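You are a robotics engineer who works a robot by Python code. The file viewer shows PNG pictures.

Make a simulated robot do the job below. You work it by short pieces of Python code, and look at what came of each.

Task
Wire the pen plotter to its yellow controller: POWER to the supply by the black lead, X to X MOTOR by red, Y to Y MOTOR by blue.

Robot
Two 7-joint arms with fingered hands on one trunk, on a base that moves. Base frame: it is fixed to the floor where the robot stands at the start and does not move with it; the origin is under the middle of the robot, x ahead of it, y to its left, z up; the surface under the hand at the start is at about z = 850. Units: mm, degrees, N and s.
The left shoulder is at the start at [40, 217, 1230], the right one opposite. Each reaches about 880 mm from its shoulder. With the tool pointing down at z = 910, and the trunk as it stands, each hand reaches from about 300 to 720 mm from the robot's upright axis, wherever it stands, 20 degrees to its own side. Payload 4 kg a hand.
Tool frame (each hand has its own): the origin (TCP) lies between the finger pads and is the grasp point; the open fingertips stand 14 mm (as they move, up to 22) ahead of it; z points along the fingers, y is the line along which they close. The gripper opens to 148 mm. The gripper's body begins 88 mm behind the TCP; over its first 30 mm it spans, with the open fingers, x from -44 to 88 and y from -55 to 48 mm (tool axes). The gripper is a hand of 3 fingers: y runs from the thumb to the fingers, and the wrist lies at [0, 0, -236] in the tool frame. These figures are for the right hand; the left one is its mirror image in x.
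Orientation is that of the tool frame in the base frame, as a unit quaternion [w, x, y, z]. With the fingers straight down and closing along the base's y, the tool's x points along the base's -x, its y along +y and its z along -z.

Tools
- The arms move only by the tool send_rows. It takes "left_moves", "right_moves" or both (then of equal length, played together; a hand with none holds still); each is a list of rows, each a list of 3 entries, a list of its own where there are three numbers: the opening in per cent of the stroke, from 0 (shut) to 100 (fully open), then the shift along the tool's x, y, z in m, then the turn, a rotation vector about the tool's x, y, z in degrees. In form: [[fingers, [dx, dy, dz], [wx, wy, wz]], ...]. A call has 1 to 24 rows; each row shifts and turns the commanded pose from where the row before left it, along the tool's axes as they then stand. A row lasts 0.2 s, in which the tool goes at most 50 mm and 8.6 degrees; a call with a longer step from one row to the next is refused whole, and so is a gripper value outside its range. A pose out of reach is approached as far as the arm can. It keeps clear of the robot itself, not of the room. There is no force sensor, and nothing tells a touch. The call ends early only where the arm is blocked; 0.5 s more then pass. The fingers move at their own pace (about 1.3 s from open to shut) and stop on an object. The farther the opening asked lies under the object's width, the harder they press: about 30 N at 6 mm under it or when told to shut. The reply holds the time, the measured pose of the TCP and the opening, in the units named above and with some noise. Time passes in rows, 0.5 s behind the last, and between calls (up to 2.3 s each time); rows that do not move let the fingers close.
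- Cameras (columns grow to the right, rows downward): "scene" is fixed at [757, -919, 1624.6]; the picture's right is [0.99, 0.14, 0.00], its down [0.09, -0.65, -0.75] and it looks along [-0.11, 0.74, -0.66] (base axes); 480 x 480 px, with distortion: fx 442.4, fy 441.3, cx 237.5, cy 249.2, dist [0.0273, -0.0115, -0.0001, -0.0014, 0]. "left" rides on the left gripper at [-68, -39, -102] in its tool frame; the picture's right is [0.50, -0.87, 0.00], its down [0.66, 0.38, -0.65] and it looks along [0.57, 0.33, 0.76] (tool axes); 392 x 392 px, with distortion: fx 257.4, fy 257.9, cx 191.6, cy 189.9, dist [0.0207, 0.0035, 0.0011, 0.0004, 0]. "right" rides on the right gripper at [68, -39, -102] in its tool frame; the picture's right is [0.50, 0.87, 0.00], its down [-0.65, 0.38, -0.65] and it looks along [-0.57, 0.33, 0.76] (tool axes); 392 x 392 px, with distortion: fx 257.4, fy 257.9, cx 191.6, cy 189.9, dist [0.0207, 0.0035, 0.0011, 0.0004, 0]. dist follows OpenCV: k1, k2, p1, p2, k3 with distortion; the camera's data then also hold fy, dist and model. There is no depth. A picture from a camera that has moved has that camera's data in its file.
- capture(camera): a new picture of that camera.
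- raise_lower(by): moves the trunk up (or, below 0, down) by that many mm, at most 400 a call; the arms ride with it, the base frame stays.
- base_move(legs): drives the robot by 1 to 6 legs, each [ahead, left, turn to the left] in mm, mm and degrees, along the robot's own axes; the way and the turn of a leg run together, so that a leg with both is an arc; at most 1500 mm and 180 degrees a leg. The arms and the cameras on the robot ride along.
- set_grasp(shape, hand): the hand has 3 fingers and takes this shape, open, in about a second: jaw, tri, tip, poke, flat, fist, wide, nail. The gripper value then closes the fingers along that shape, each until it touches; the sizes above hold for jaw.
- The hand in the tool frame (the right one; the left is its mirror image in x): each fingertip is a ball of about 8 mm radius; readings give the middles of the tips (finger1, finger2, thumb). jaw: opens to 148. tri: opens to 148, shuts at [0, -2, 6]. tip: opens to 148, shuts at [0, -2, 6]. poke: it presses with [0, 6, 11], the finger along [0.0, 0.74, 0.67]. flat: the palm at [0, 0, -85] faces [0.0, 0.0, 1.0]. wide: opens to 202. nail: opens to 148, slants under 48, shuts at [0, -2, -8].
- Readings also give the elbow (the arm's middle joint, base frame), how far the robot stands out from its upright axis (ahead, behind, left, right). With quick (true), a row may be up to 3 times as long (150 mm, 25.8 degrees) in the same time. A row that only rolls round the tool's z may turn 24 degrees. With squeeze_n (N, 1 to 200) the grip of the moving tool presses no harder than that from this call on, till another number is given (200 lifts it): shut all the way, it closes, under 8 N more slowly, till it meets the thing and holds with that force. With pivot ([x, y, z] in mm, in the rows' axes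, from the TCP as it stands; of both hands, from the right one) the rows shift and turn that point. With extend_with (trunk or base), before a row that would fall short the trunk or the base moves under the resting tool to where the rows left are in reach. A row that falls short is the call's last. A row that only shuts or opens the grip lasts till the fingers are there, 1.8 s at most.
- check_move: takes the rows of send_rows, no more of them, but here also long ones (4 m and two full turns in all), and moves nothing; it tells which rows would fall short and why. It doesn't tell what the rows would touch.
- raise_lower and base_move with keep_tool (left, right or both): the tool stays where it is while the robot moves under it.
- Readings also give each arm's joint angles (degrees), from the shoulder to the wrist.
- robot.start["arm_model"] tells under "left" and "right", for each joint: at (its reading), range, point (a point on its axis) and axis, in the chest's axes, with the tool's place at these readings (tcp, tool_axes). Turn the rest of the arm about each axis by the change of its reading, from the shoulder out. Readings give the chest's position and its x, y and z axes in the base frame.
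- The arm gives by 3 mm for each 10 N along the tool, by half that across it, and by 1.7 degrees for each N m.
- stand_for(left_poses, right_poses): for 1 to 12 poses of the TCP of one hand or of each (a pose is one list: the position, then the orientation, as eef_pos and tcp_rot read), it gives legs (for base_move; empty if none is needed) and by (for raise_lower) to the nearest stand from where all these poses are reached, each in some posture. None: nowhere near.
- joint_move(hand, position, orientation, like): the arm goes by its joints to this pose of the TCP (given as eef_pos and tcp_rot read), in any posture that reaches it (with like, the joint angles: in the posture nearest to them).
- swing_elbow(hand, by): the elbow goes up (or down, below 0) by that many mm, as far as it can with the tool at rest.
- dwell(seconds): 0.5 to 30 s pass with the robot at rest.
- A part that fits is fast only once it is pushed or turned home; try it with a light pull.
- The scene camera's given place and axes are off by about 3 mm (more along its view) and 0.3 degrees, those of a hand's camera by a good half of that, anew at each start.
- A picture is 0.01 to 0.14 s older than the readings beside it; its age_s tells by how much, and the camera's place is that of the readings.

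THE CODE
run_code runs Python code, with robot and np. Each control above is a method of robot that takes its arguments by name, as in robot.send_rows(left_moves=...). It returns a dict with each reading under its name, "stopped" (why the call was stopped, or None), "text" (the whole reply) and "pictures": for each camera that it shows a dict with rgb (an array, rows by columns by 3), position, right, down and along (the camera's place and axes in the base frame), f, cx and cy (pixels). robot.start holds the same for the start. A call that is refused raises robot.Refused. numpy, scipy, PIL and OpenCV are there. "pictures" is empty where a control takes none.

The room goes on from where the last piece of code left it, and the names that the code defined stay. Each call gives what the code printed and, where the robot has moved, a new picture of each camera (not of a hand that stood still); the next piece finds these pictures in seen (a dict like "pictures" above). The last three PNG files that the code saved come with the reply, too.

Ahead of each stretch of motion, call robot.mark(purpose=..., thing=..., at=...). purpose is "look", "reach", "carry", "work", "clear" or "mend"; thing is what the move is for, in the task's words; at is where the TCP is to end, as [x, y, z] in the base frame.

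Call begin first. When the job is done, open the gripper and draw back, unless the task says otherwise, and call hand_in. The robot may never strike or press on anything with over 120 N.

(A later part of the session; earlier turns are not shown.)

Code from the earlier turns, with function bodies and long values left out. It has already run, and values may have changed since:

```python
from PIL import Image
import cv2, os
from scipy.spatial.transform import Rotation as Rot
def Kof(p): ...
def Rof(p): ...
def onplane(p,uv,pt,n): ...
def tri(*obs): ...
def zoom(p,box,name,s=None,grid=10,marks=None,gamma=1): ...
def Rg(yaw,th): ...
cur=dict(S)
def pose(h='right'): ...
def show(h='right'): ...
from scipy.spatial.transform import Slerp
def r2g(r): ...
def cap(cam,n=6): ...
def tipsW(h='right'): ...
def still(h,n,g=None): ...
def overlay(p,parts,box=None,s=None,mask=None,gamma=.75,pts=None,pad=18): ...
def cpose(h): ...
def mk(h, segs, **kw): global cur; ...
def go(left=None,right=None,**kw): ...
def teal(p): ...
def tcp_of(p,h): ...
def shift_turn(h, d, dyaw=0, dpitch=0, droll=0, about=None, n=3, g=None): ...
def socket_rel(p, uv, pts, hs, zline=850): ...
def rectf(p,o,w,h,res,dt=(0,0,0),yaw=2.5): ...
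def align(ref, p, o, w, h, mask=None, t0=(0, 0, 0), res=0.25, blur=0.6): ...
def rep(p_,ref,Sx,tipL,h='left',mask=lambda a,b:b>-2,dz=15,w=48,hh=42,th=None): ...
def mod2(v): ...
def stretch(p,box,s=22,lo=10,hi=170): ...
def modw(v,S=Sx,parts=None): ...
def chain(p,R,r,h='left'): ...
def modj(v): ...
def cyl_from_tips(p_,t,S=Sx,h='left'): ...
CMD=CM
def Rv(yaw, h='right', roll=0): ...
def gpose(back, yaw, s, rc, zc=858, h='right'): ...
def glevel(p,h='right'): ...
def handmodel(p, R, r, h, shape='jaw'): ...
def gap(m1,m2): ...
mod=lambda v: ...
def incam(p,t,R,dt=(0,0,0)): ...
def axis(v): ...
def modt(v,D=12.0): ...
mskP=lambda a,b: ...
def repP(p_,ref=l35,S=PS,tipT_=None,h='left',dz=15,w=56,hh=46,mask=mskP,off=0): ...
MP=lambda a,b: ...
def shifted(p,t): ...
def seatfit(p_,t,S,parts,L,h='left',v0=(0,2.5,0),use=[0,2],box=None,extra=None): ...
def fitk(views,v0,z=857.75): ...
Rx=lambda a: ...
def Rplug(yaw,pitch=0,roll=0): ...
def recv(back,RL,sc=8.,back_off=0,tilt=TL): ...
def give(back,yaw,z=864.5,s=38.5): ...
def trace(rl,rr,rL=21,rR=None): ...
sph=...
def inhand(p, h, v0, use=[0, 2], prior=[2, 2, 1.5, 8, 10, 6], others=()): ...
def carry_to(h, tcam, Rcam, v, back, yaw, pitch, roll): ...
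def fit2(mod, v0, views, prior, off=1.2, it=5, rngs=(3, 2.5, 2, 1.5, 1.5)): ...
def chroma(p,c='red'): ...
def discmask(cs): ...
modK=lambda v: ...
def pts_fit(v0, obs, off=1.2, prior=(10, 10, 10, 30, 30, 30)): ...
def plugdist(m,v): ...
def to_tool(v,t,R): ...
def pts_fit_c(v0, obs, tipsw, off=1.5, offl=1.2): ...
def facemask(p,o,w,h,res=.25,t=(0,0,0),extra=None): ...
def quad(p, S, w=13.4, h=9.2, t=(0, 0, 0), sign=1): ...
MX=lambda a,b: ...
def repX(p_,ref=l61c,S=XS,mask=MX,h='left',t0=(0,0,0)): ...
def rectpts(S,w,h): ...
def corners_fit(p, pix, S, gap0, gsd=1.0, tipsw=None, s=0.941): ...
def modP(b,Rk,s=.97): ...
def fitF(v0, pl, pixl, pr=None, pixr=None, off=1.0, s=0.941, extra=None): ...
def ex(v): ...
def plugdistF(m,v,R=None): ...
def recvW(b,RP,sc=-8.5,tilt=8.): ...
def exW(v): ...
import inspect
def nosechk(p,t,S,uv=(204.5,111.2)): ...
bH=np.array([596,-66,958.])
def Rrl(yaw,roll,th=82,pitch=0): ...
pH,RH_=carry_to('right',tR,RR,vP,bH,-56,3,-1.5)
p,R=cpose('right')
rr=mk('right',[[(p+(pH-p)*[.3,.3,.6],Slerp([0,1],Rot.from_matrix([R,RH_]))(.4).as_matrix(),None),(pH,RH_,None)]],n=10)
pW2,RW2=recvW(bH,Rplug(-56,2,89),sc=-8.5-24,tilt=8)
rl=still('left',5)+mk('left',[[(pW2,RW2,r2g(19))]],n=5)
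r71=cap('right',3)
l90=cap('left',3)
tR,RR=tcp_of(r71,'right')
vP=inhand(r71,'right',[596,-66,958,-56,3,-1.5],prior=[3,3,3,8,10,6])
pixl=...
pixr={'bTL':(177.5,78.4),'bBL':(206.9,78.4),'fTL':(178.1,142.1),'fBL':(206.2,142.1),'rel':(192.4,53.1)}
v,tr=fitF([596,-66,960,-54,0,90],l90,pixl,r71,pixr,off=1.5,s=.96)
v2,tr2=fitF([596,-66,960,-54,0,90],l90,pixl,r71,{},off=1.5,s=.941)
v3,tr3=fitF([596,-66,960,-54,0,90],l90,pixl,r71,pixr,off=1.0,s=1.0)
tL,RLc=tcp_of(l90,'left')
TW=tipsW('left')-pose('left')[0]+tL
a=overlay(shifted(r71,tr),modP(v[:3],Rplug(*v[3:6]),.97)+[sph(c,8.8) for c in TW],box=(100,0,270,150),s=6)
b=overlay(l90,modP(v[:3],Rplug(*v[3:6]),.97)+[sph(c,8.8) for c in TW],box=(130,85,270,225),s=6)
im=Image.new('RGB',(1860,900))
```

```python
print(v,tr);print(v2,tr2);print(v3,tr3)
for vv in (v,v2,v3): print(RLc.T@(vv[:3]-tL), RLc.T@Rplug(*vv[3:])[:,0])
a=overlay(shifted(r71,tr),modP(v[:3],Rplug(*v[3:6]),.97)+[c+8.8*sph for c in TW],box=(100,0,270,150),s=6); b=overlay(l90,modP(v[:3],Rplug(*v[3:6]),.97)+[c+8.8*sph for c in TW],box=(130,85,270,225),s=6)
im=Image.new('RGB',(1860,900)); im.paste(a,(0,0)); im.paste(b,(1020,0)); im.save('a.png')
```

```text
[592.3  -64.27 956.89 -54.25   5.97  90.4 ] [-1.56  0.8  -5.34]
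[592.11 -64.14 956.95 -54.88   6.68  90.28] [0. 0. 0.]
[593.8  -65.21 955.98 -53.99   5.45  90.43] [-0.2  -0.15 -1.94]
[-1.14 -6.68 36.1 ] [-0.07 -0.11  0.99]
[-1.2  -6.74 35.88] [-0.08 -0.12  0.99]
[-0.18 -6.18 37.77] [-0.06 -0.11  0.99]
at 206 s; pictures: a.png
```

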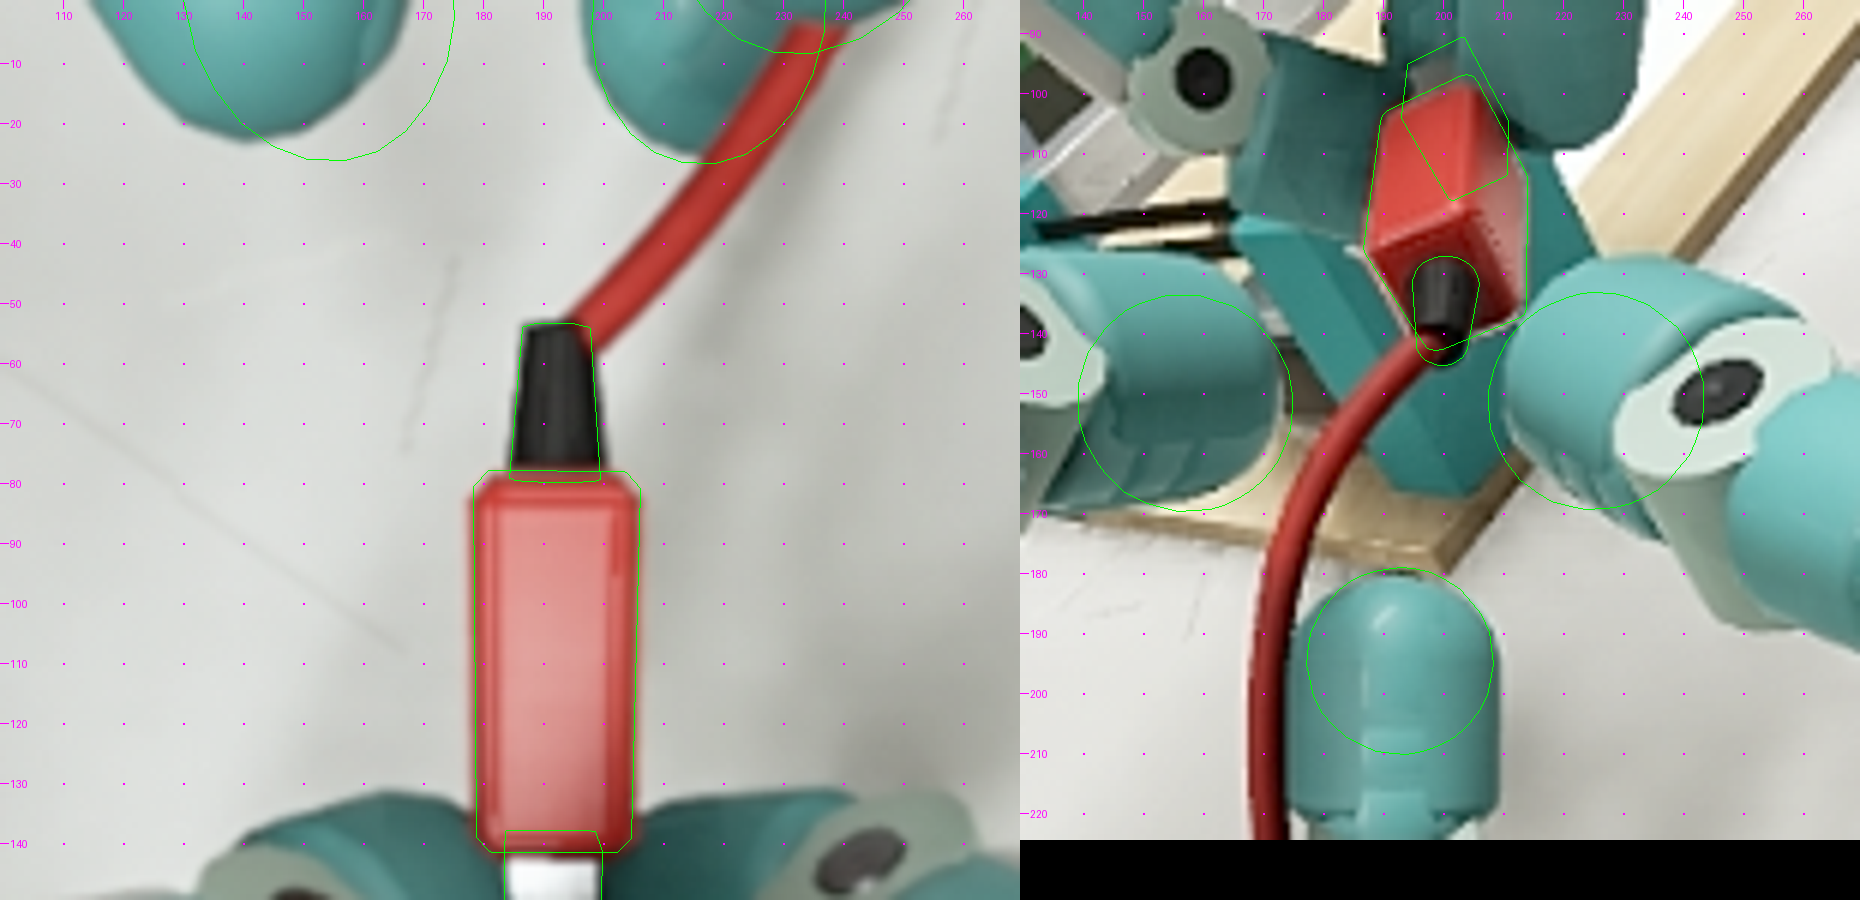

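```python
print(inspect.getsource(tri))
def ray(p,uv):
    X=onplane(p,uv,np.array(p['position'])+100*np.array(p['along']),np.array(p['along'])); d=np.ravel(X)-p['position']; return d/np.linalg.norm(d)
def tri2(p,u,q,w):
    a,b=ray(p,u),ray(q,w); o=np.array(q['position'])-p['position']; s=np.linalg.lstsq(np.c_[a,-b],o,rcond=None)[0]
    X=p['position']+s[0]*a; Y=q['position']+s[1]*b; return X,Y-X
for nm,u,w in (('rel',(200,142.2),(192.4,53.1)),('bTL',pixl['bTL'],pixr['bTL']),('bBL',pixl['bBL'],pixr['bBL']),('fTL',pixl['fTL'],pixr['fTL']),('fBL',pixl['fBL'],pixr['fBL'])):
    X,d=tri2(l90,u,r71,w); print(nm,RLc.T@(X-tL),X,d)
a=overlay(r71,[c+8.8*sph for c in TW],box=(100,0,270,80),s=8); a.save('a.png')
```

```text
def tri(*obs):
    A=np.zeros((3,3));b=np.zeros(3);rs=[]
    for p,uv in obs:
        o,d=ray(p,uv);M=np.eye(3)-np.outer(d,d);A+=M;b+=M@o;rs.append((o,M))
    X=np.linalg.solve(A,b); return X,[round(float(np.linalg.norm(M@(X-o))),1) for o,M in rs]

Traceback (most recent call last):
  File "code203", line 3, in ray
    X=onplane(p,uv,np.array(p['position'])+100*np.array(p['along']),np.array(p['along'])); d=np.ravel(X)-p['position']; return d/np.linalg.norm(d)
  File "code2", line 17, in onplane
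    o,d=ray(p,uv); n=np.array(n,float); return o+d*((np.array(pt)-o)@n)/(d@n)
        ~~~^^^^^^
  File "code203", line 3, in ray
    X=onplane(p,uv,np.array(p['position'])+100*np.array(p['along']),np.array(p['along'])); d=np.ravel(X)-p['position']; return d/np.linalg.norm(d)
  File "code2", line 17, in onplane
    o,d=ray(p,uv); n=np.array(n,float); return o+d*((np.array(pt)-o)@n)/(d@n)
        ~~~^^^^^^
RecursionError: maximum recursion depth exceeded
at 206 s; pictures: none, as the robot has not moved
```

```python
def ray(p,uv):
    n=cv2.undistortPoints(np.array([[uv]],float),Kof(p),np.array(p['dist'],float))[0,0]
    d=Rof(p).T@np.array([n[0],n[1],1]); return np.array(p['position'],float),d/np.linalg.norm(d)
def tri2(p,u,q,w):
    a,b=ray(p,u)[1],ray(q,w)[1]; o=np.array(q['position'])-p['position']; s=np.linalg.lstsq(np.c_[a,-b],o,rcond=None)[0]
    X=p['position']+s[0]*a; Y=q['position']+s[1]*b; return X,Y-X
for nm,u,w in (('rel',(200,142.2),(192.4,53.1)),('bTL',pixl['bTL'],pixr['bTL']),('bBL',pixl['bBL'],pixr['bBL']),('fTL',pixl['fTL'],pixr['fTL']),('fBL',pixl['fBL'],pixr['fBL'])):
    X,d=tri2(l90,u,r71,w); print(nm,RLc.T@(X-tL),X,d)
a=overlay(r71,[c+8.8*sph for c in TW],box=(100,0,270,80),s=8); a.save('a.png')
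```

```text
rel [ 0.26 -5.35 27.5 ] [587.54 -57.06 955.18] [0.43 0.61 0.04]
bTL [ -7.15 -12.04  36.85] [588.81 -68.17 963.06] [-0.27 -0.35  0.01]
bBL [-7.38 -0.76 38.43] [598.24 -61.79 963.06] [0.59 0.85 0.07]
fTL [ -7.82 -13.92  64.04] [605.63 -89.57 964.66] [-1.01 -1.28  0.15]
fBL [-8.59 -3.81 65.93] [614.39 -84.17 965.24] [0.92 1.23 0.02]
at 206 s; pictures: a.png
```

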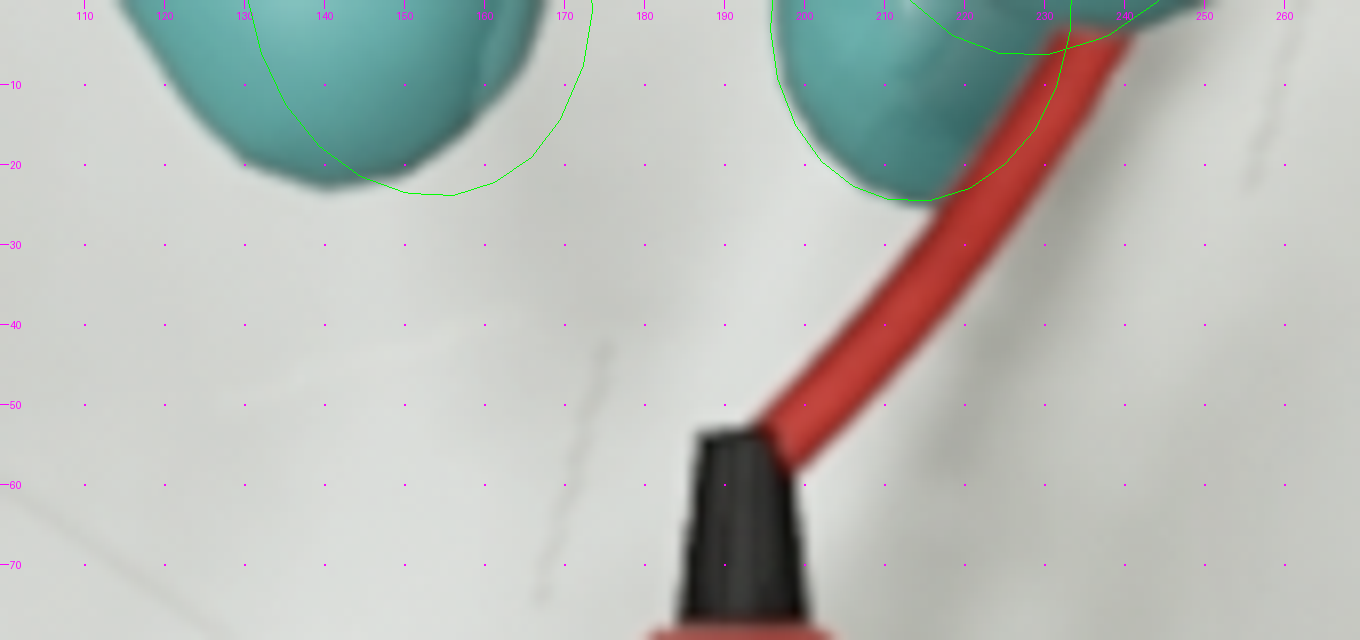

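```python
def wpose(v,tL,bt=(-.9,-2.0,13.8),tilt=8):
    # commanded left pose that puts the plug's back at bt in the tool frame
    R=Rplug(*v[3:6])@Rg(0,90-tilt); return v[:3]-R@np.array(bt)+(CMD['left'][0]-tL),R
vv=np.r_[v2[:3],-54.4,6,90.3]
pG,RG=wpose(vv,tL); print(pG,CMD['left'][0])
rl=mk('left',[[(pG-9*Rplug(*vv[3:])[:,0],RG,r2g(19)),(pG,RG,r2g(17))]],n=5)
trace(rl,still('right',5))
robot.mark(purpose='reach',thing='other red lead plug (hand over)',at=[float(x) for x in pG])
r=go(left=rl,squeeze_n=6)
r72=cap('right',2); l91=cap('left',2)
a=zoom(r72,(140,20,250,170),'t.jpg',s=7,gamma=.8); b=zoom(l91,(160,100,240,190),'t.jpg',s=11,gamma=.8)
im=Image.new('RGB',(1650,1050)); im.paste(a,(0,0)); im.paste(b,(770,0)); im.save('a.png'); show('right')
```

```text
[584.89 -54.45 956.85] [573.82 -34.62 956.67]
[574. -36. 956.] [ 620. -102.  964.] [(('th0', 'th0'), np.float64(47.2))] low 884.0 946.0
[576. -40. 956.] [ 620. -102.  964.] [(('th0', 'th0'), np.float64(43.1))] low 878.0 946.0
[578. -45. 956.] [ 620. -102.  964.] [(('th0', 'th0'), np.float64(37.5))] low 872.0 946.0
[582. -51. 956.] [ 620. -102.  964.] [(('th0', 'th0'), np.float64(30.6))] low 870.0 946.0
[585. -54. 957.] [ 620. -102.  964.] [(('th0', 'th0'), np.float64(25.9))] low 870.0 946.0
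left meas [582.9 -54.2 956. ] -cmd [-1.99  0.25 -0.85] rot [-0.13  0.07 -0.11] w 17.6 tips [[-14.8, 7.9, 7.1], [15.4, 8.1, 6.1], [0.4, -17.1, 6.1]] q [  62.   26. -105.   93.  -58.  -50. -120.] t 207.7
right [ 620.1 -101.2  965.5] q [85.1, 15.5, -85.1, 49.2, 134.4, -107.4, 60.7] w 9.8 tips [[8.8, 6.6, 5.3], [-7.3, 4.6, 3.1], [0.0, -11.7, 4.0]] elbow [397.8, -287.5, 1203.1] base [0.8, -0.5, 0.1] t 207.7
at 208 s; pictures: scene, left, a.png
```

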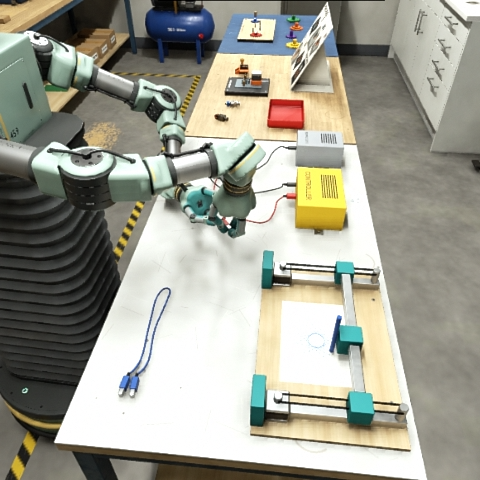

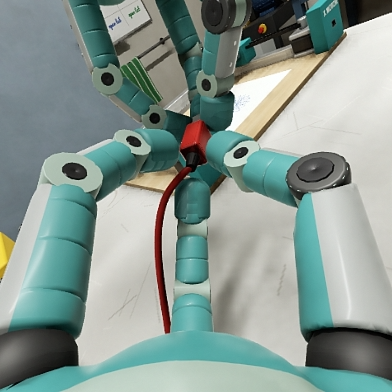

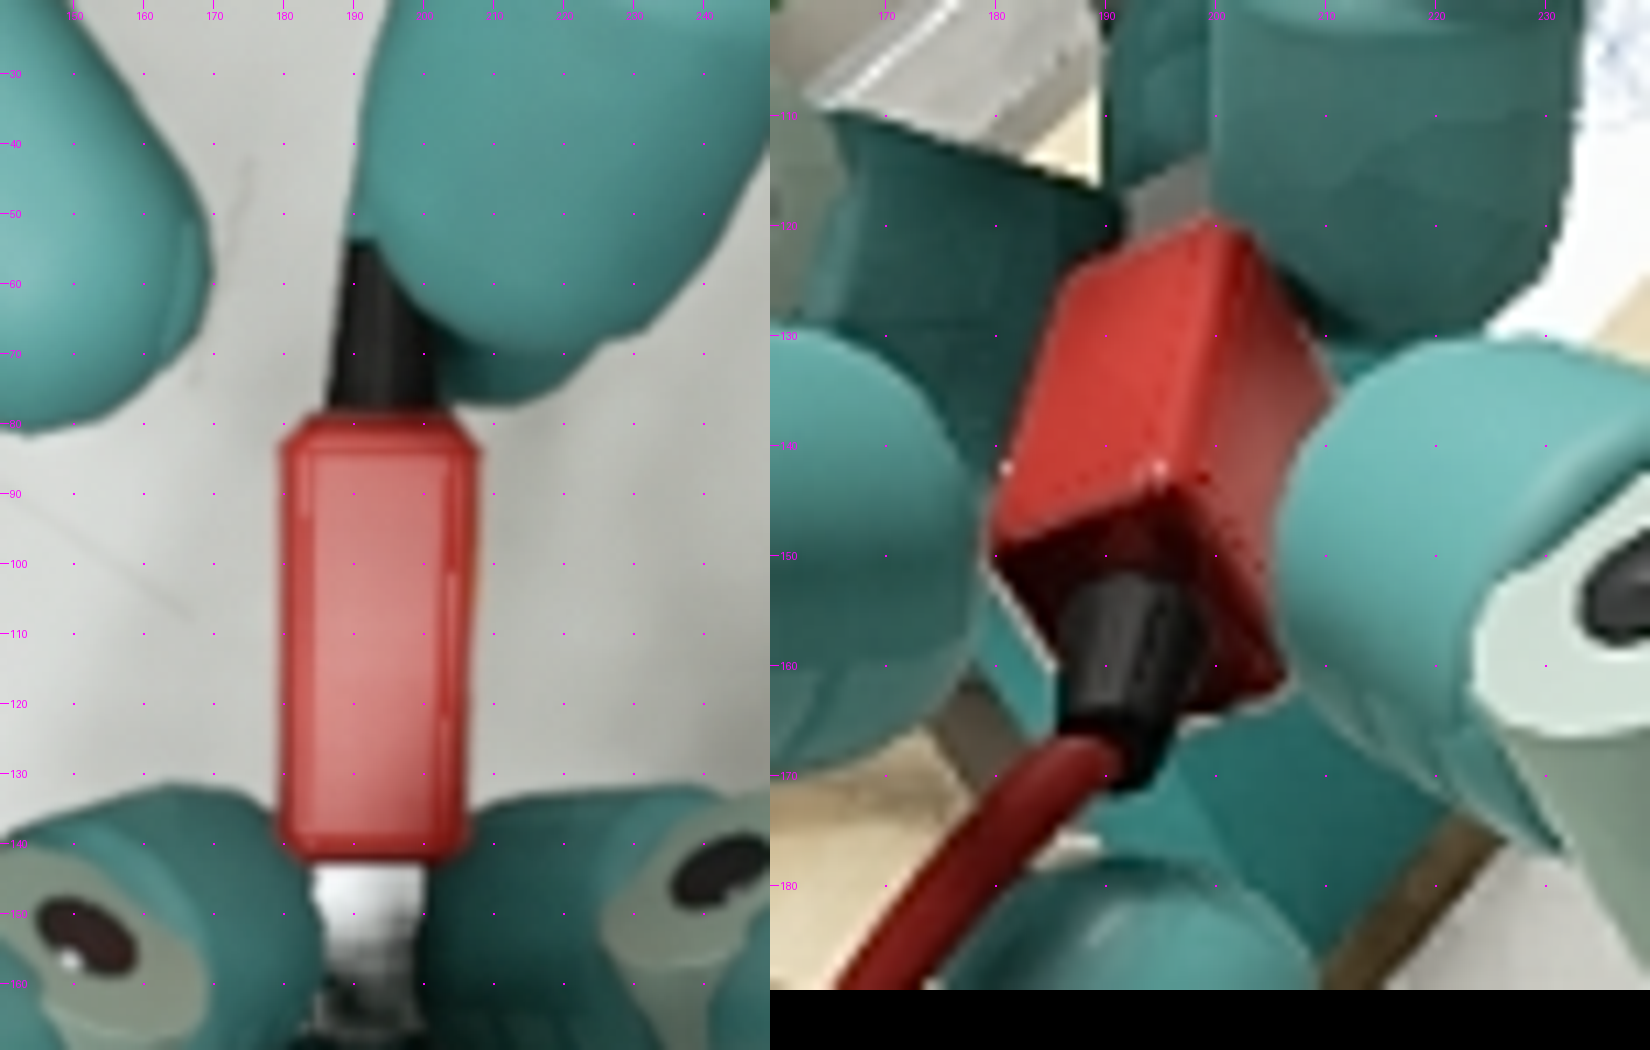

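```python
pixl={'fTL':(200.7,118.4),'fBL':(186.1,124.2),'fTR':(210.8,135),'bTL':(195.6,142.8),'bBL':(178.8,149.6),'bTR':(206.8,161.5),'rel':(191.3,167.3)}
v2,_=fitF(vv,l91,pixl,r72,{},s=.941); tL,RLc=tcp_of(l91,'left'); print(RLc.T@(v2[:3]-tL), RLc.T@Rplug(*v2[3:])[:,0])
for nm,u,w in (('bTL',pixl['bTL'],(179.2,78.4)),('bBL',pixl['bBL'],(208,78.4))):
    X,d=tri2(l91,u,r72,w); print(nm,RLc.T@(X-tL),d)
r=go(left=still('left',1,0),squeeze_n=6)
r73=cap('right',2); l92=cap('left',2)
a=zoom(r73,(140,20,250,170),'t.jpg',s=7,gamma=.8); b=zoom(l92,(160,100,240,190),'t.jpg',s=11,gamma=.8)
im=Image.new('RGB',(1650,1050)); im.paste(a,(0,0)); im.paste(b,(770,0)); im.save('a.png'); show('right')
```

```text
plug [598.86 -68.53 957.2  -56.99   8.28  91.7    0.     0.     0.  ] sd [2.39 1.42 1.12 0.94 0.95 1.38] res [ 0.1 -0.5 -0.4  0.1  0.1  0.6 -0.2  0.7  0.3 -0.3  0.3 -0.5 -0.5 -0.1
  0.   0.   0. ]
[ 2.05  0.26 20.09] [-0.04 -0.18  0.98]
bTL [-7.52 -6.66 14.31] [ 0.07  0.12 -0.  ]
bBL [-7.33  3.75 16.37] [0.94 1.7  0.14]
left meas [584.3 -52.9 955.5] -cmd [-0.59  1.55 -1.35] rot [-0.09 -0.03  0.01] w 0.0 tips [[-8.3, 5.1, 7.0], [8.8, 6.3, 6.9], [0.7, -7.0, 7.5]] q [  62.   26. -105.   93.  -58.  -50. -120.] t 209.0
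right [ 620.6 -100.5  964.4] q [85.0, 15.5, -85.1, 49.1, 134.3, -107.3, 60.6] w 9.8 tips [[8.8, 6.6, 5.3], [-7.2, 4.5, 3.9], [0.0, -11.7, 4.0]] elbow [397.8, -287.5, 1203.1] base [0.8, -0.5, 0.1] t 209.0
at 209 s; pictures: scene, left, a.png
```

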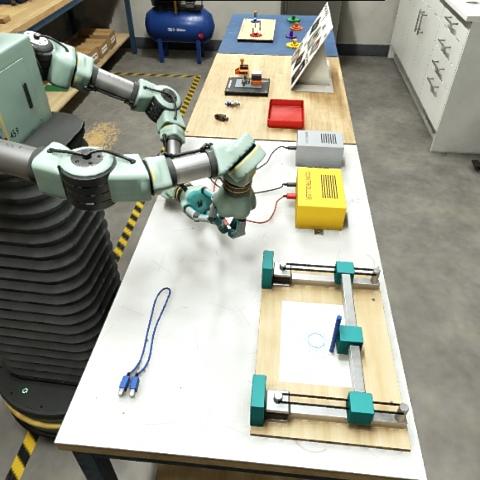

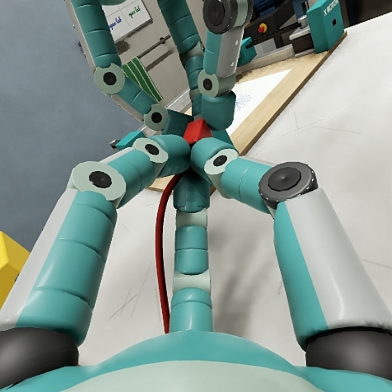

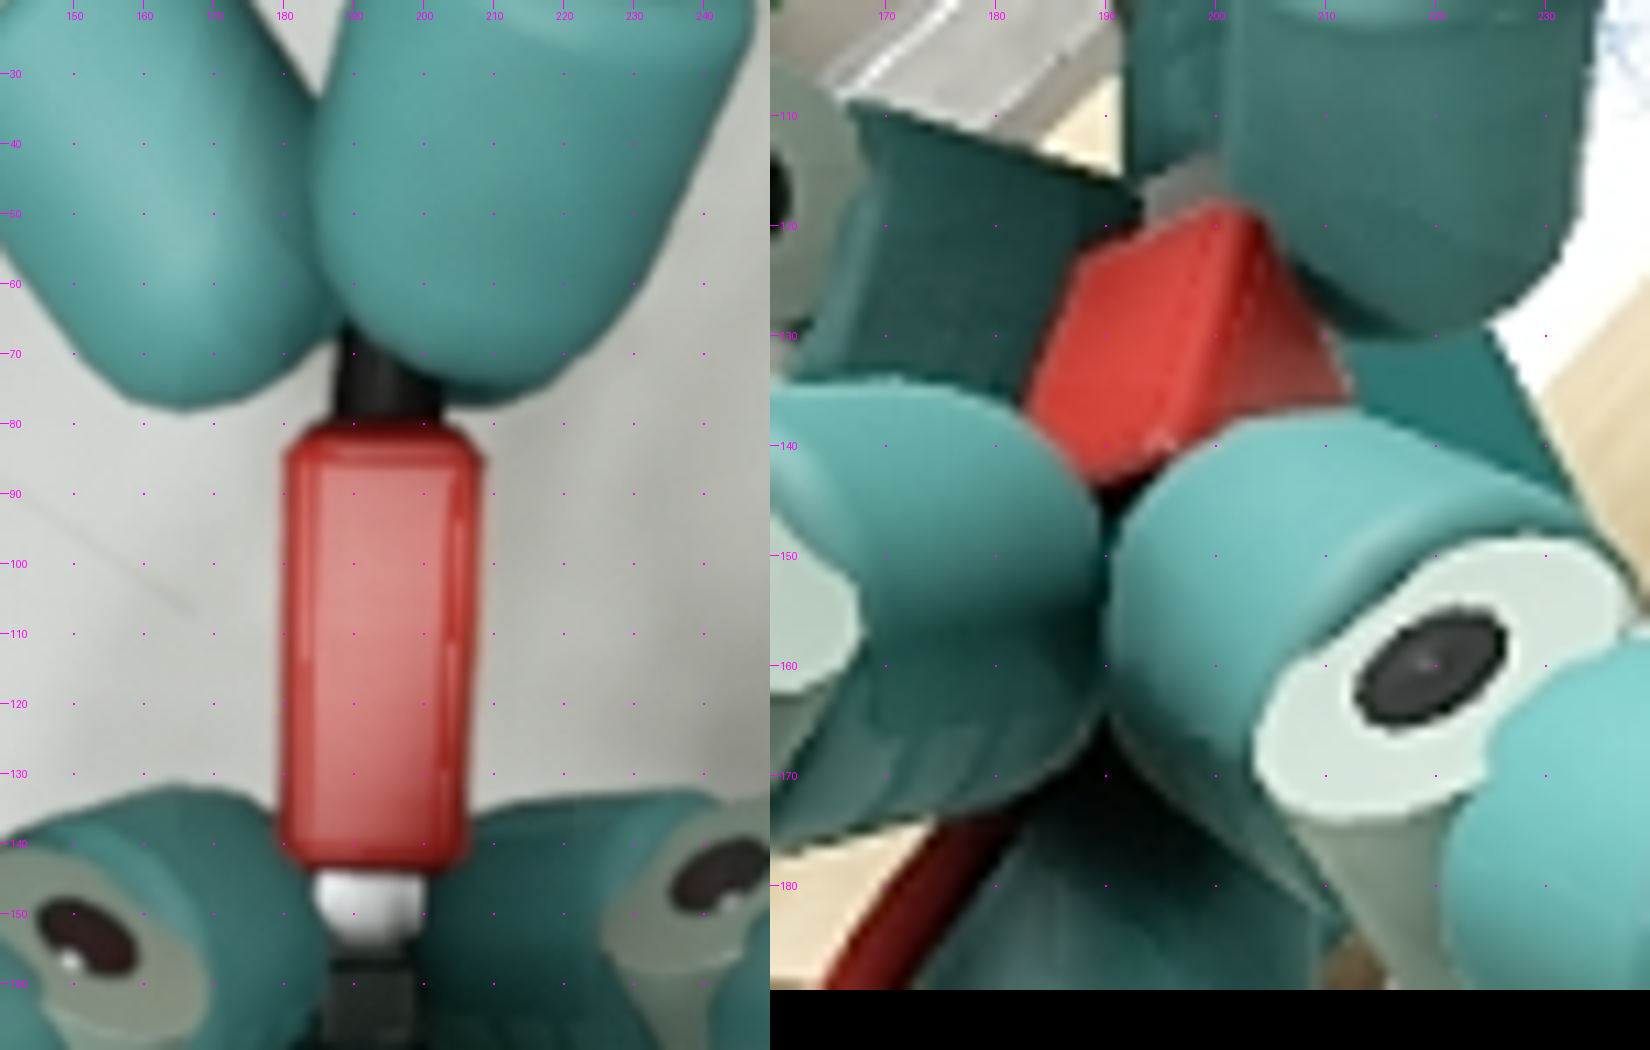

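```python
robot.mark(purpose='clear',thing='other red lead plug (right lets go)',at=[630,-115,994])
r=go(right=still('right',1,r2g(19)))
l93=cap('left',2); r74=cap('right',2)
a=zoom(r74,(140,20,250,190),'t.jpg',s=6,gamma=.8); b=zoom(l93,(160,100,240,190),'t.jpg',s=11,gamma=.8)
im=Image.new('RGB',(1540,1020)); im.paste(a,(0,0)); im.paste(b,(660,0)); im.save('a.png'); show('left')
```

```text
right meas [620.3 -99.8 965.2] -cmd [0.13 2.01 1.36] rot [-0.25 -0.05 -0.03] w 22.5 tips [[16.2, 9.5, 6.2], [-15.1, 9.2, 5.1], [0.4, -19.7, 4.9]] q [  85.   16.  -85.   49.  134. -107.   61.] t 210.1
left [584.6 -53.4 955.6] q [61.7, 26.1, -105.1, 93.3, -57.9, -49.6, -120.2] w 0.0 tips [[-6.3, 5.6, 6.6], [8.8, 6.3, 6.9], [0.1, -6.1, 6.3]] elbow [338.0, 351.2, 1060.6] base [0.8, -0.5, 0.1] t 210.1
at 210 s; pictures: scene, right, a.png
```

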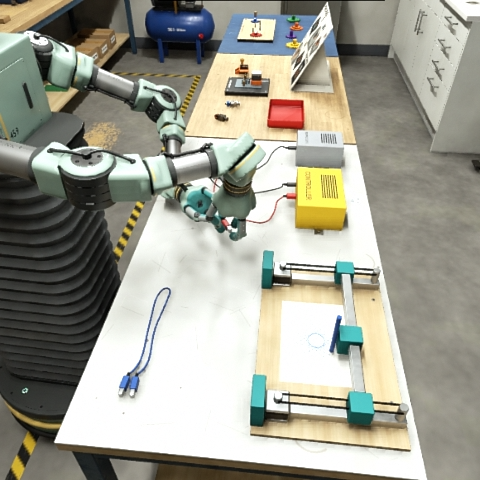

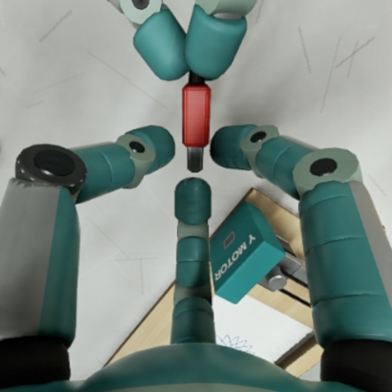

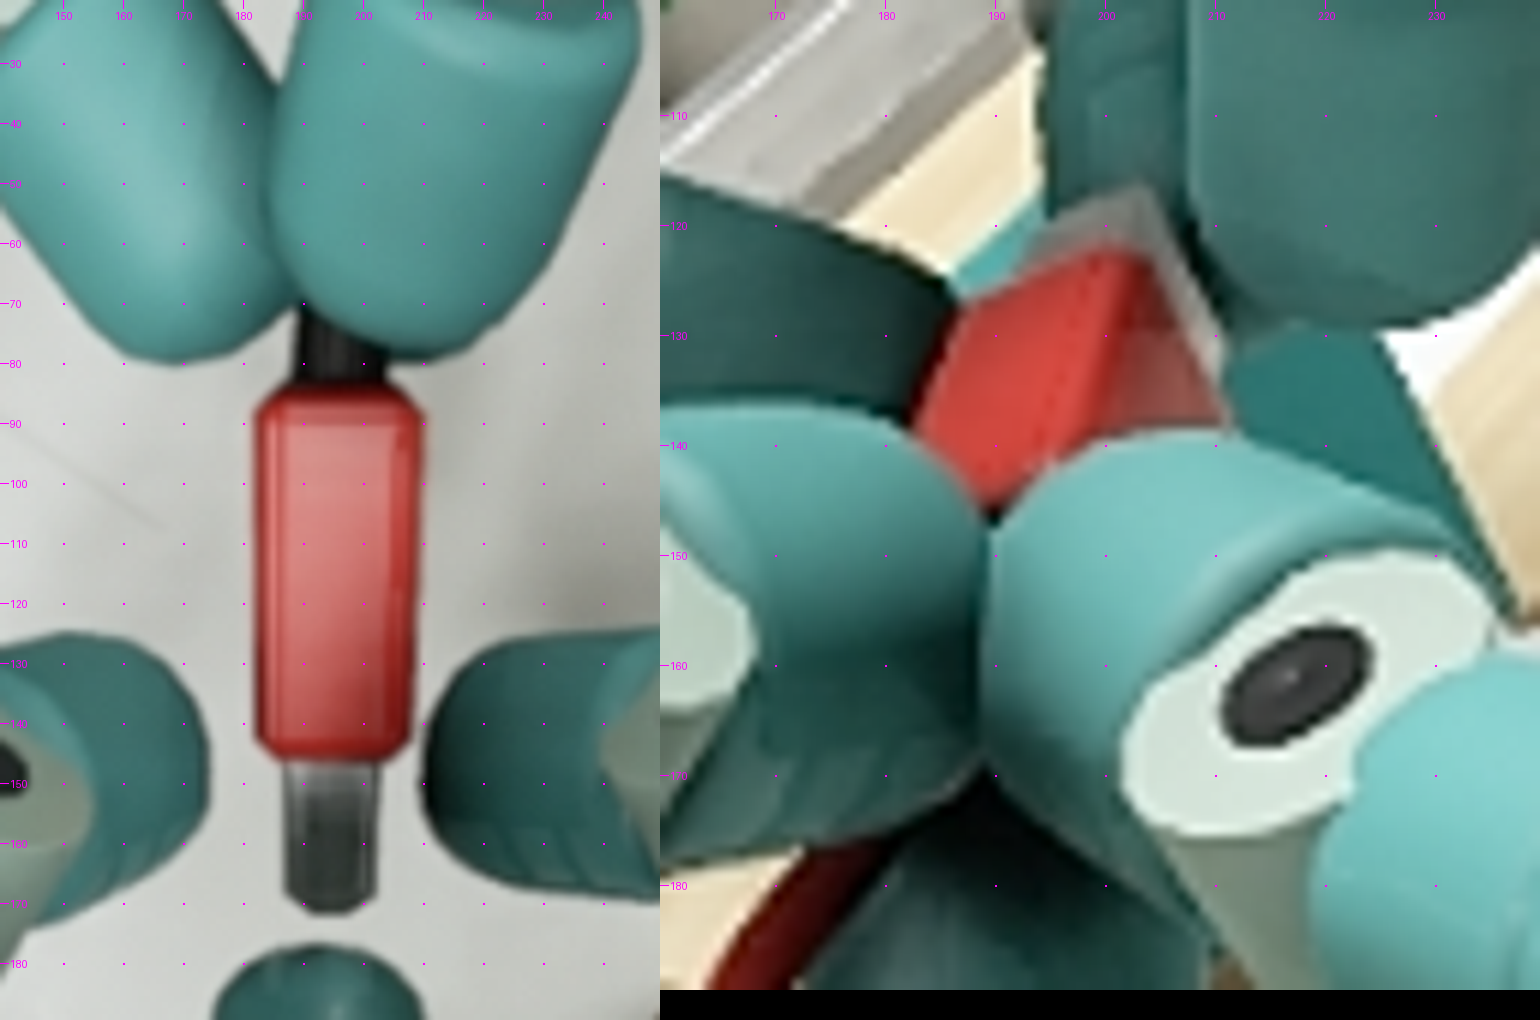

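```python
c1=robot.capture(camera='left'); c2=robot.capture(camera='right')
print(c1['text'][:1500])
tL,RLc=tcp_of(l93,'left'); TW=tL+np.array(cur['left_fingertips'])@RLc.T
pixl={'fTL':(202,121),'fBL':(186.3,126.8),'fTR':(211.5,139),'nTL':(203.2,115.3),'nBL':(192.3,120.8)}
for nm,u,w in (('fTL',pixl['fTL'],(181.6,145.8)),('fBL',pixl['fBL'],(208,145.8)),('nTL',pixl['nTL'],(186.3,171)),('nBL',pixl['nBL'],(202,171))):
    X,d=tri2(l93,u,r74,w); print(nm,RLc.T@(X-tL),d)
v,tr=fitF(vv,l93,pixl,r74,{'bTL':(182.2,84),'bBL':(209.3,84),'fTL':(182,145.8),'fBL':(207.5,145.8),'nTL':(186.5,171),'nBL':(201.7,171)},off=.7,s=1.0)
print(RLc.T@(v[:3]-tL), RLc.T@Rplug(*v[3:])[:,0]); print((TW-v[:3])@Rplug(*v[3:]))
a=overlay(shifted(r74,tr),modP(v[:3],Rplug(*v[3:6]),.99)+[c+8*sph for c in TW],box=(140,20,250,190),s=6); b=zoom(c1['pictures']['left'],(160,100,240,190),'t.jpg',s=11,gamma=.8)
im=Image.new('RGB',(1540,1020)); im.paste(a,(0,0)); im.paste(b,(660,0)); im.save('a.png')
```

```text
taken
fTL [-3.41 -9.2  43.75] [ 0.04  0.06 -0.01]
fBL [-4.03  1.57 45.73] [ 0.92  1.5  -0.02]
nTL [-0.65 -9.05 57.01] [ 0.24  0.35 -0.05]
nBL [-0.46 -0.74 58.  ] [-0.04 -0.07  0.01]
plug [596.6  -66.07 957.79 -54.28   1.12  91.07  -0.47  -0.5   -1.04] sd [0.74 0.53 1.14 0.65 1.92 1.65] res [-0.5 -0.9 -0.7  0.8  0.9  1.6 -1.3 -0.2  0.5 -1.8  0.2  1.1 -0.6  1.4
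  0.6 -0.1 -0.9  0.1  0.3 -1.7 -0.3 -1.6 -0.7 -0.7 -1.5]
[ 0.81  0.06 17.41] [ 0.09 -0.14  0.99]
[[-12.06   6.    -4.1 ]
 [-10.51  -9.03  -4.62]
 [-10.19  -0.09   7.62]]
at 210 s; pictures: a.png
```

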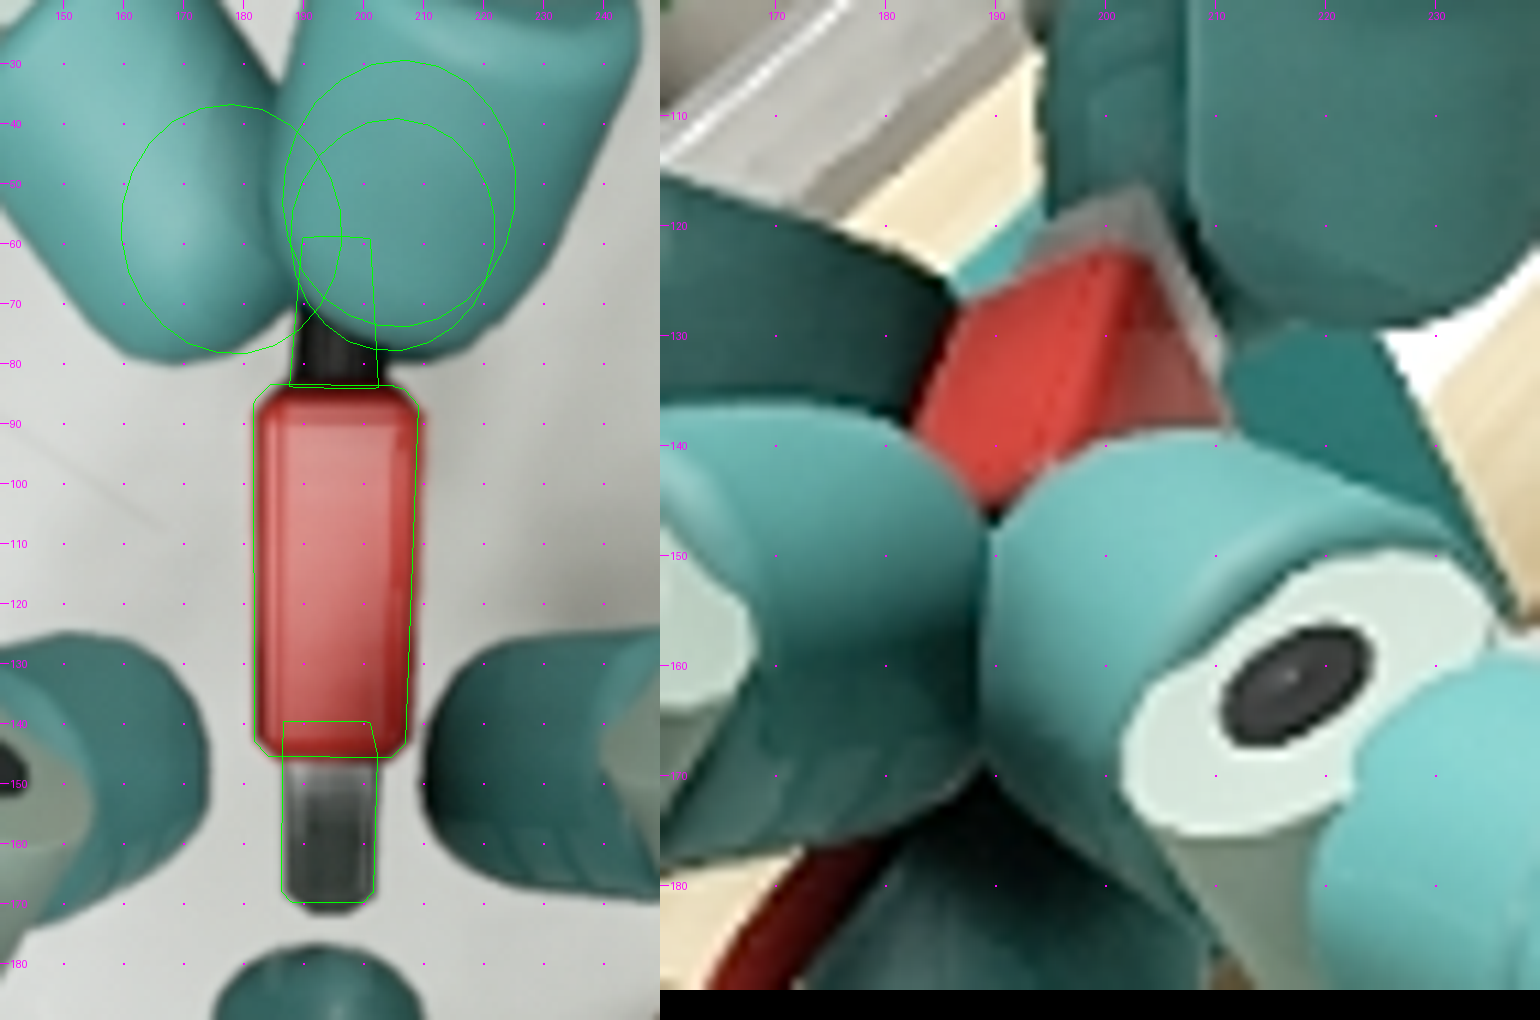

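```python
robot.mark(purpose='mend',thing='other red lead plug (seat the grip deeper)',at=[588,-58,957])
r=go(right=still('right',1,r2g(12.2)),squeeze_n=4.5)
r75=cap('right',2)
zoom(r75,(140,20,250,190),'a.png',s=6,gamma=.8); show('left')
```

```text
right meas [ 620.4 -100.1  965.2] -cmd [0.23 1.71 1.36] rot [-0.25 -0.05 -0.03] w 10.7 tips [[8.1, 5.7, 4.4], [-7.8, 4.8, 4.0], [0.2, -12.0, 5.1]] q [  85.   16.  -85.   49.  134. -107.   61.] t 211.4
left [584.6 -53.3 955.6] q [61.7, 26.1, -105.1, 93.3, -57.9, -49.6, -120.2] w 0.0 tips [[-6.3, 5.6, 6.6], [8.8, 6.3, 6.9], [0.1, -6.1, 6.3]] elbow [338.0, 351.2, 1060.6] base [0.8, -0.5, 0.1] t 211.4
at 211 s; pictures: scene, right, a.png
```

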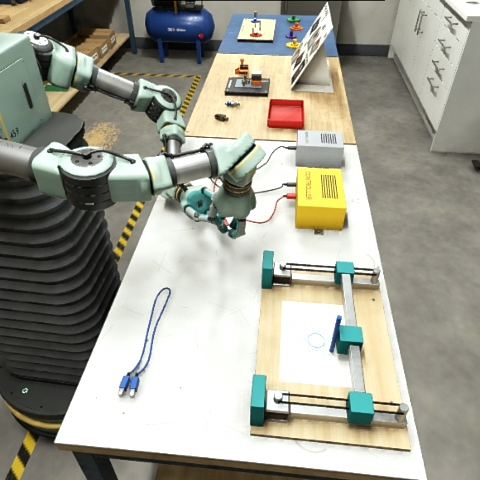

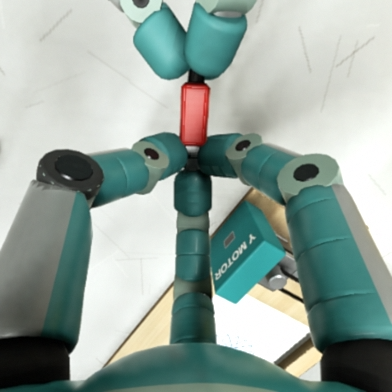

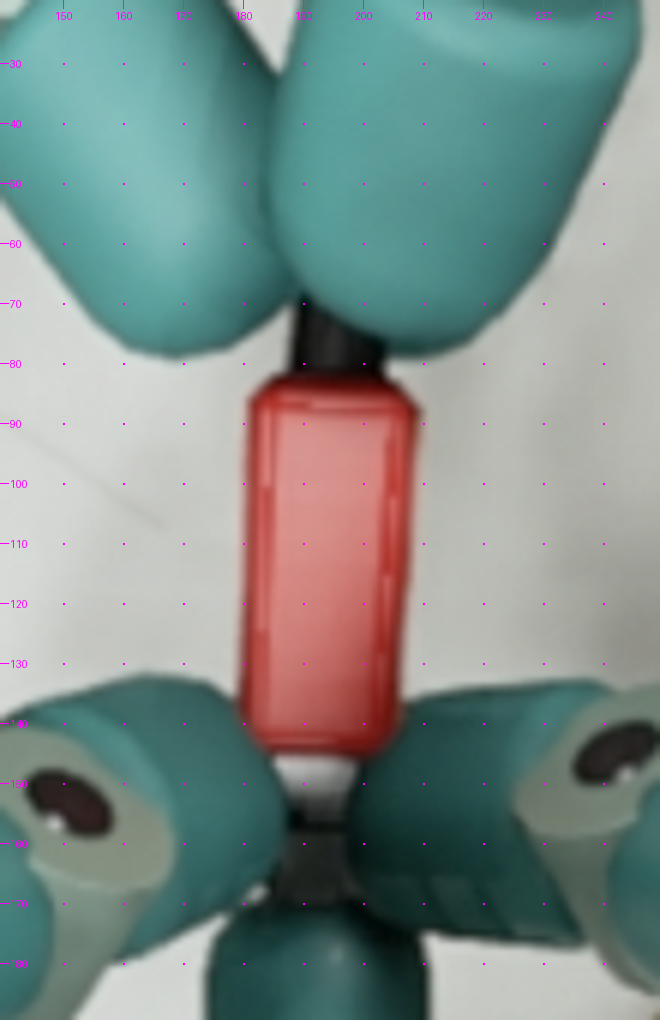

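```python
l94=cap('left',3)
a=zoom(l93,(170,100,235,165),'t.jpg',s=13,gamma=.8); b=zoom(l94,(170,100,235,165),'t.jpg',s=13,gamma=.8)
im=Image.new('RGB',(1690,845)); im.paste(a,(0,0)); im.paste(b,(845,0)); im.save('a.png')
```

```text
at 211 s; pictures: a.png
```

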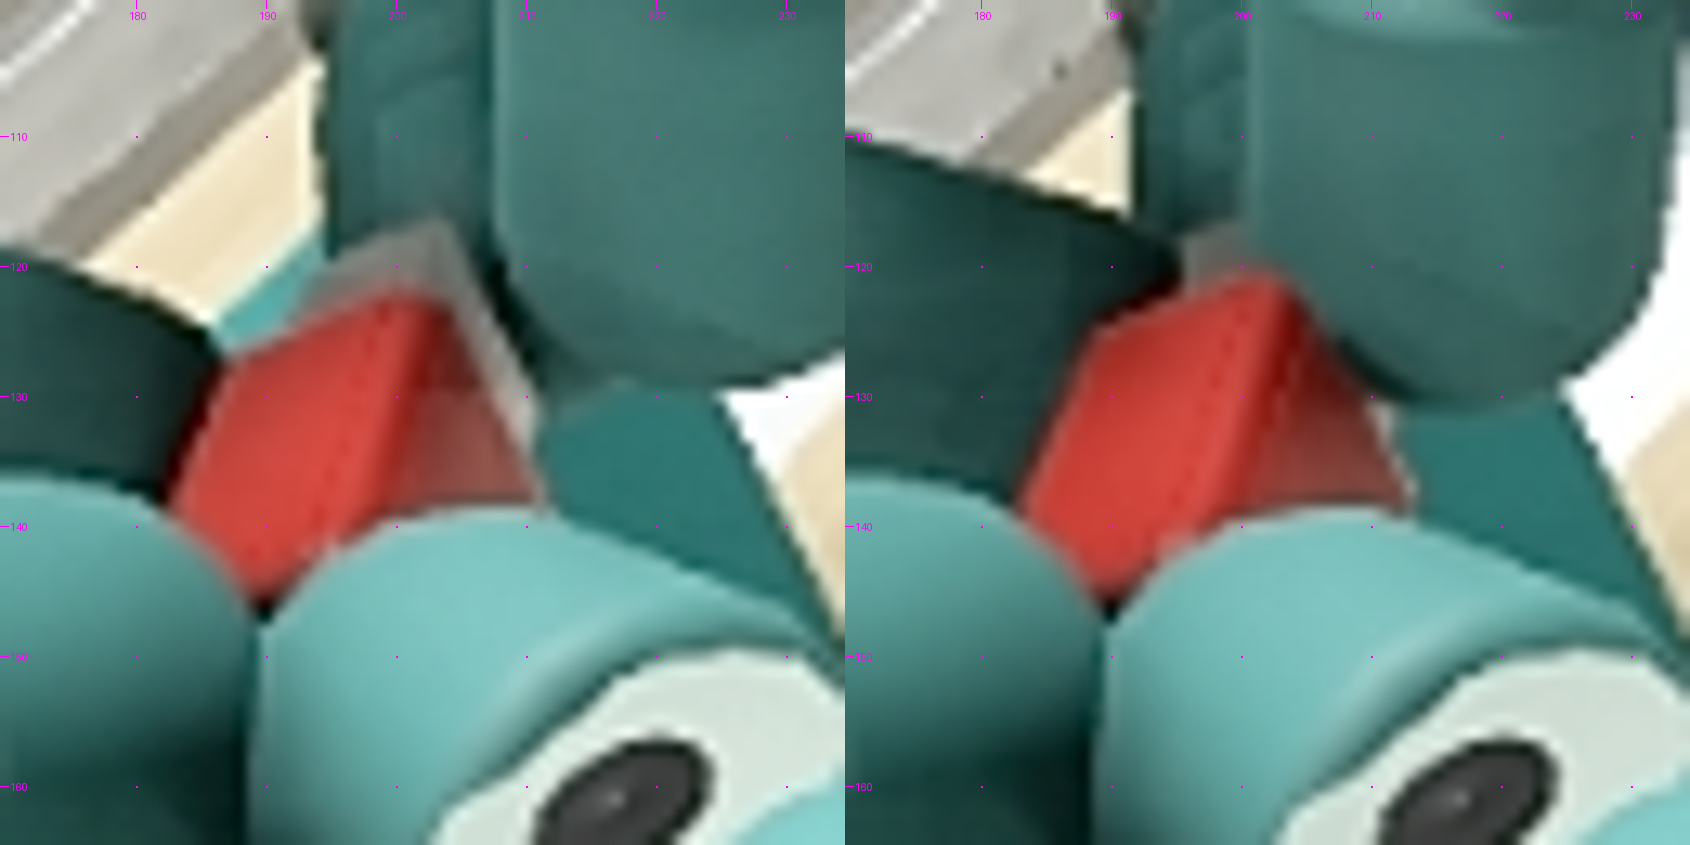

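```python
tL,RLc=tcp_of(l94,'left')
pixl={'fTL':(203,119.6),'fBL':(188.2,124.3),'fTR':(213.3,137.2),'bTL':(196.8,142.3)}
v,tr=fitF(v,l94,pixl,r75,{'bTL':(181.5,82),'bBL':(208.5,83.3),'fTL':(179.5,144),'fBL':(205,145)},off=.7,s=1.0)
print(RLc.T@(v[:3]-tL), RLc.T@Rplug(*v[3:])[:,0])
vv=np.r_[v[:3],-55,3.5,90.5]
pG,RG=wpose(vv,tL,bt=(0,-1.0,12.9)); print(pG,CMD['left'][0],CMD['left'][1].T@(pG-CMD['left'][0]))
rl=still('left',1,r2g(16))+mk('left',[[(pG,RG,r2g(16))]],n=2)
rl=[[r2g(16)]+x[1:] for x in rl]; print(rl)
```

```text
plug [596.36 -66.49 957.34 -56.41   4.08  92.42  -0.48  -0.95  -0.3 ] sd [0.69 0.48 0.49 0.7  0.96 1.66] res [ 0.5 -1.8 -1.3  0.8  0.2  1.  -0.3  0.4  0.3  0.6 -0.6  0.6  0.4 -0.5
 -1.  -0.4 -0.7 -1.4 -0.4]
[ 1.3  -0.47 17.72] [ 0.04 -0.17  0.98]
[588.73 -57.55 956.68] [584.89 -54.45 956.85] [0.67 0.65 4.85]
[[10.81081081081081, [0, 0, 0], [0, 0, 0]], [10.81081081081081, [0.0003334991423928556, 0.0003233335780908577, 0.0024242340199314137], [0.30771265633030764, 1.2252695883867426, 0.248077636096091]], [10.81081081081081, [0.00028302850203837393, 0.0003350319024547726, 0.0024290585327370255], [0.30771265633032885, 1.2252695883867533, 0.2480776360960866]]]
at 211 s; pictures: none, as the robot has not moved
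```

```python
r=go(left=rl,squeeze_n=6)
r76=cap('right',2); l95=cap('left',2)
a=zoom(r76,(140,20,250,170),'t.jpg',s=7,gamma=.8); b=zoom(l95,(160,100,240,190),'t.jpg',s=11,gamma=.8)
im=Image.new('RGB',(1650,1050)); im.paste(a,(0,0)); im.paste(b,(770,0)); im.save('a.png'); show('right')
```

```text
left meas [588.8 -57.7 955.5] -cmd [ 0.07 -0.15 -1.18] rot [-0.02  0.1  -0.09] w 18.1 tips [[-13.8, 7.9, 5.6], [14.2, 8.0, 6.2], [0.2, -15.8, 5.8]] q [  64.   26. -106.   94.  -55.  -47. -123.] t 213.2
right [ 620.4 -100.1  965.2] q [85.0, 15.5, -85.1, 49.2, 134.3, -107.3, 60.7] w 7.5 tips [[8.1, 5.2, 4.2], [-8.5, 4.7, 5.5], [0.0, -12.1, 5.5]] elbow [397.8, -287.5, 1203.1] base [0.8, -0.5, 0.1] t 213.2
at 213 s; pictures: scene, right, left, a.png
```

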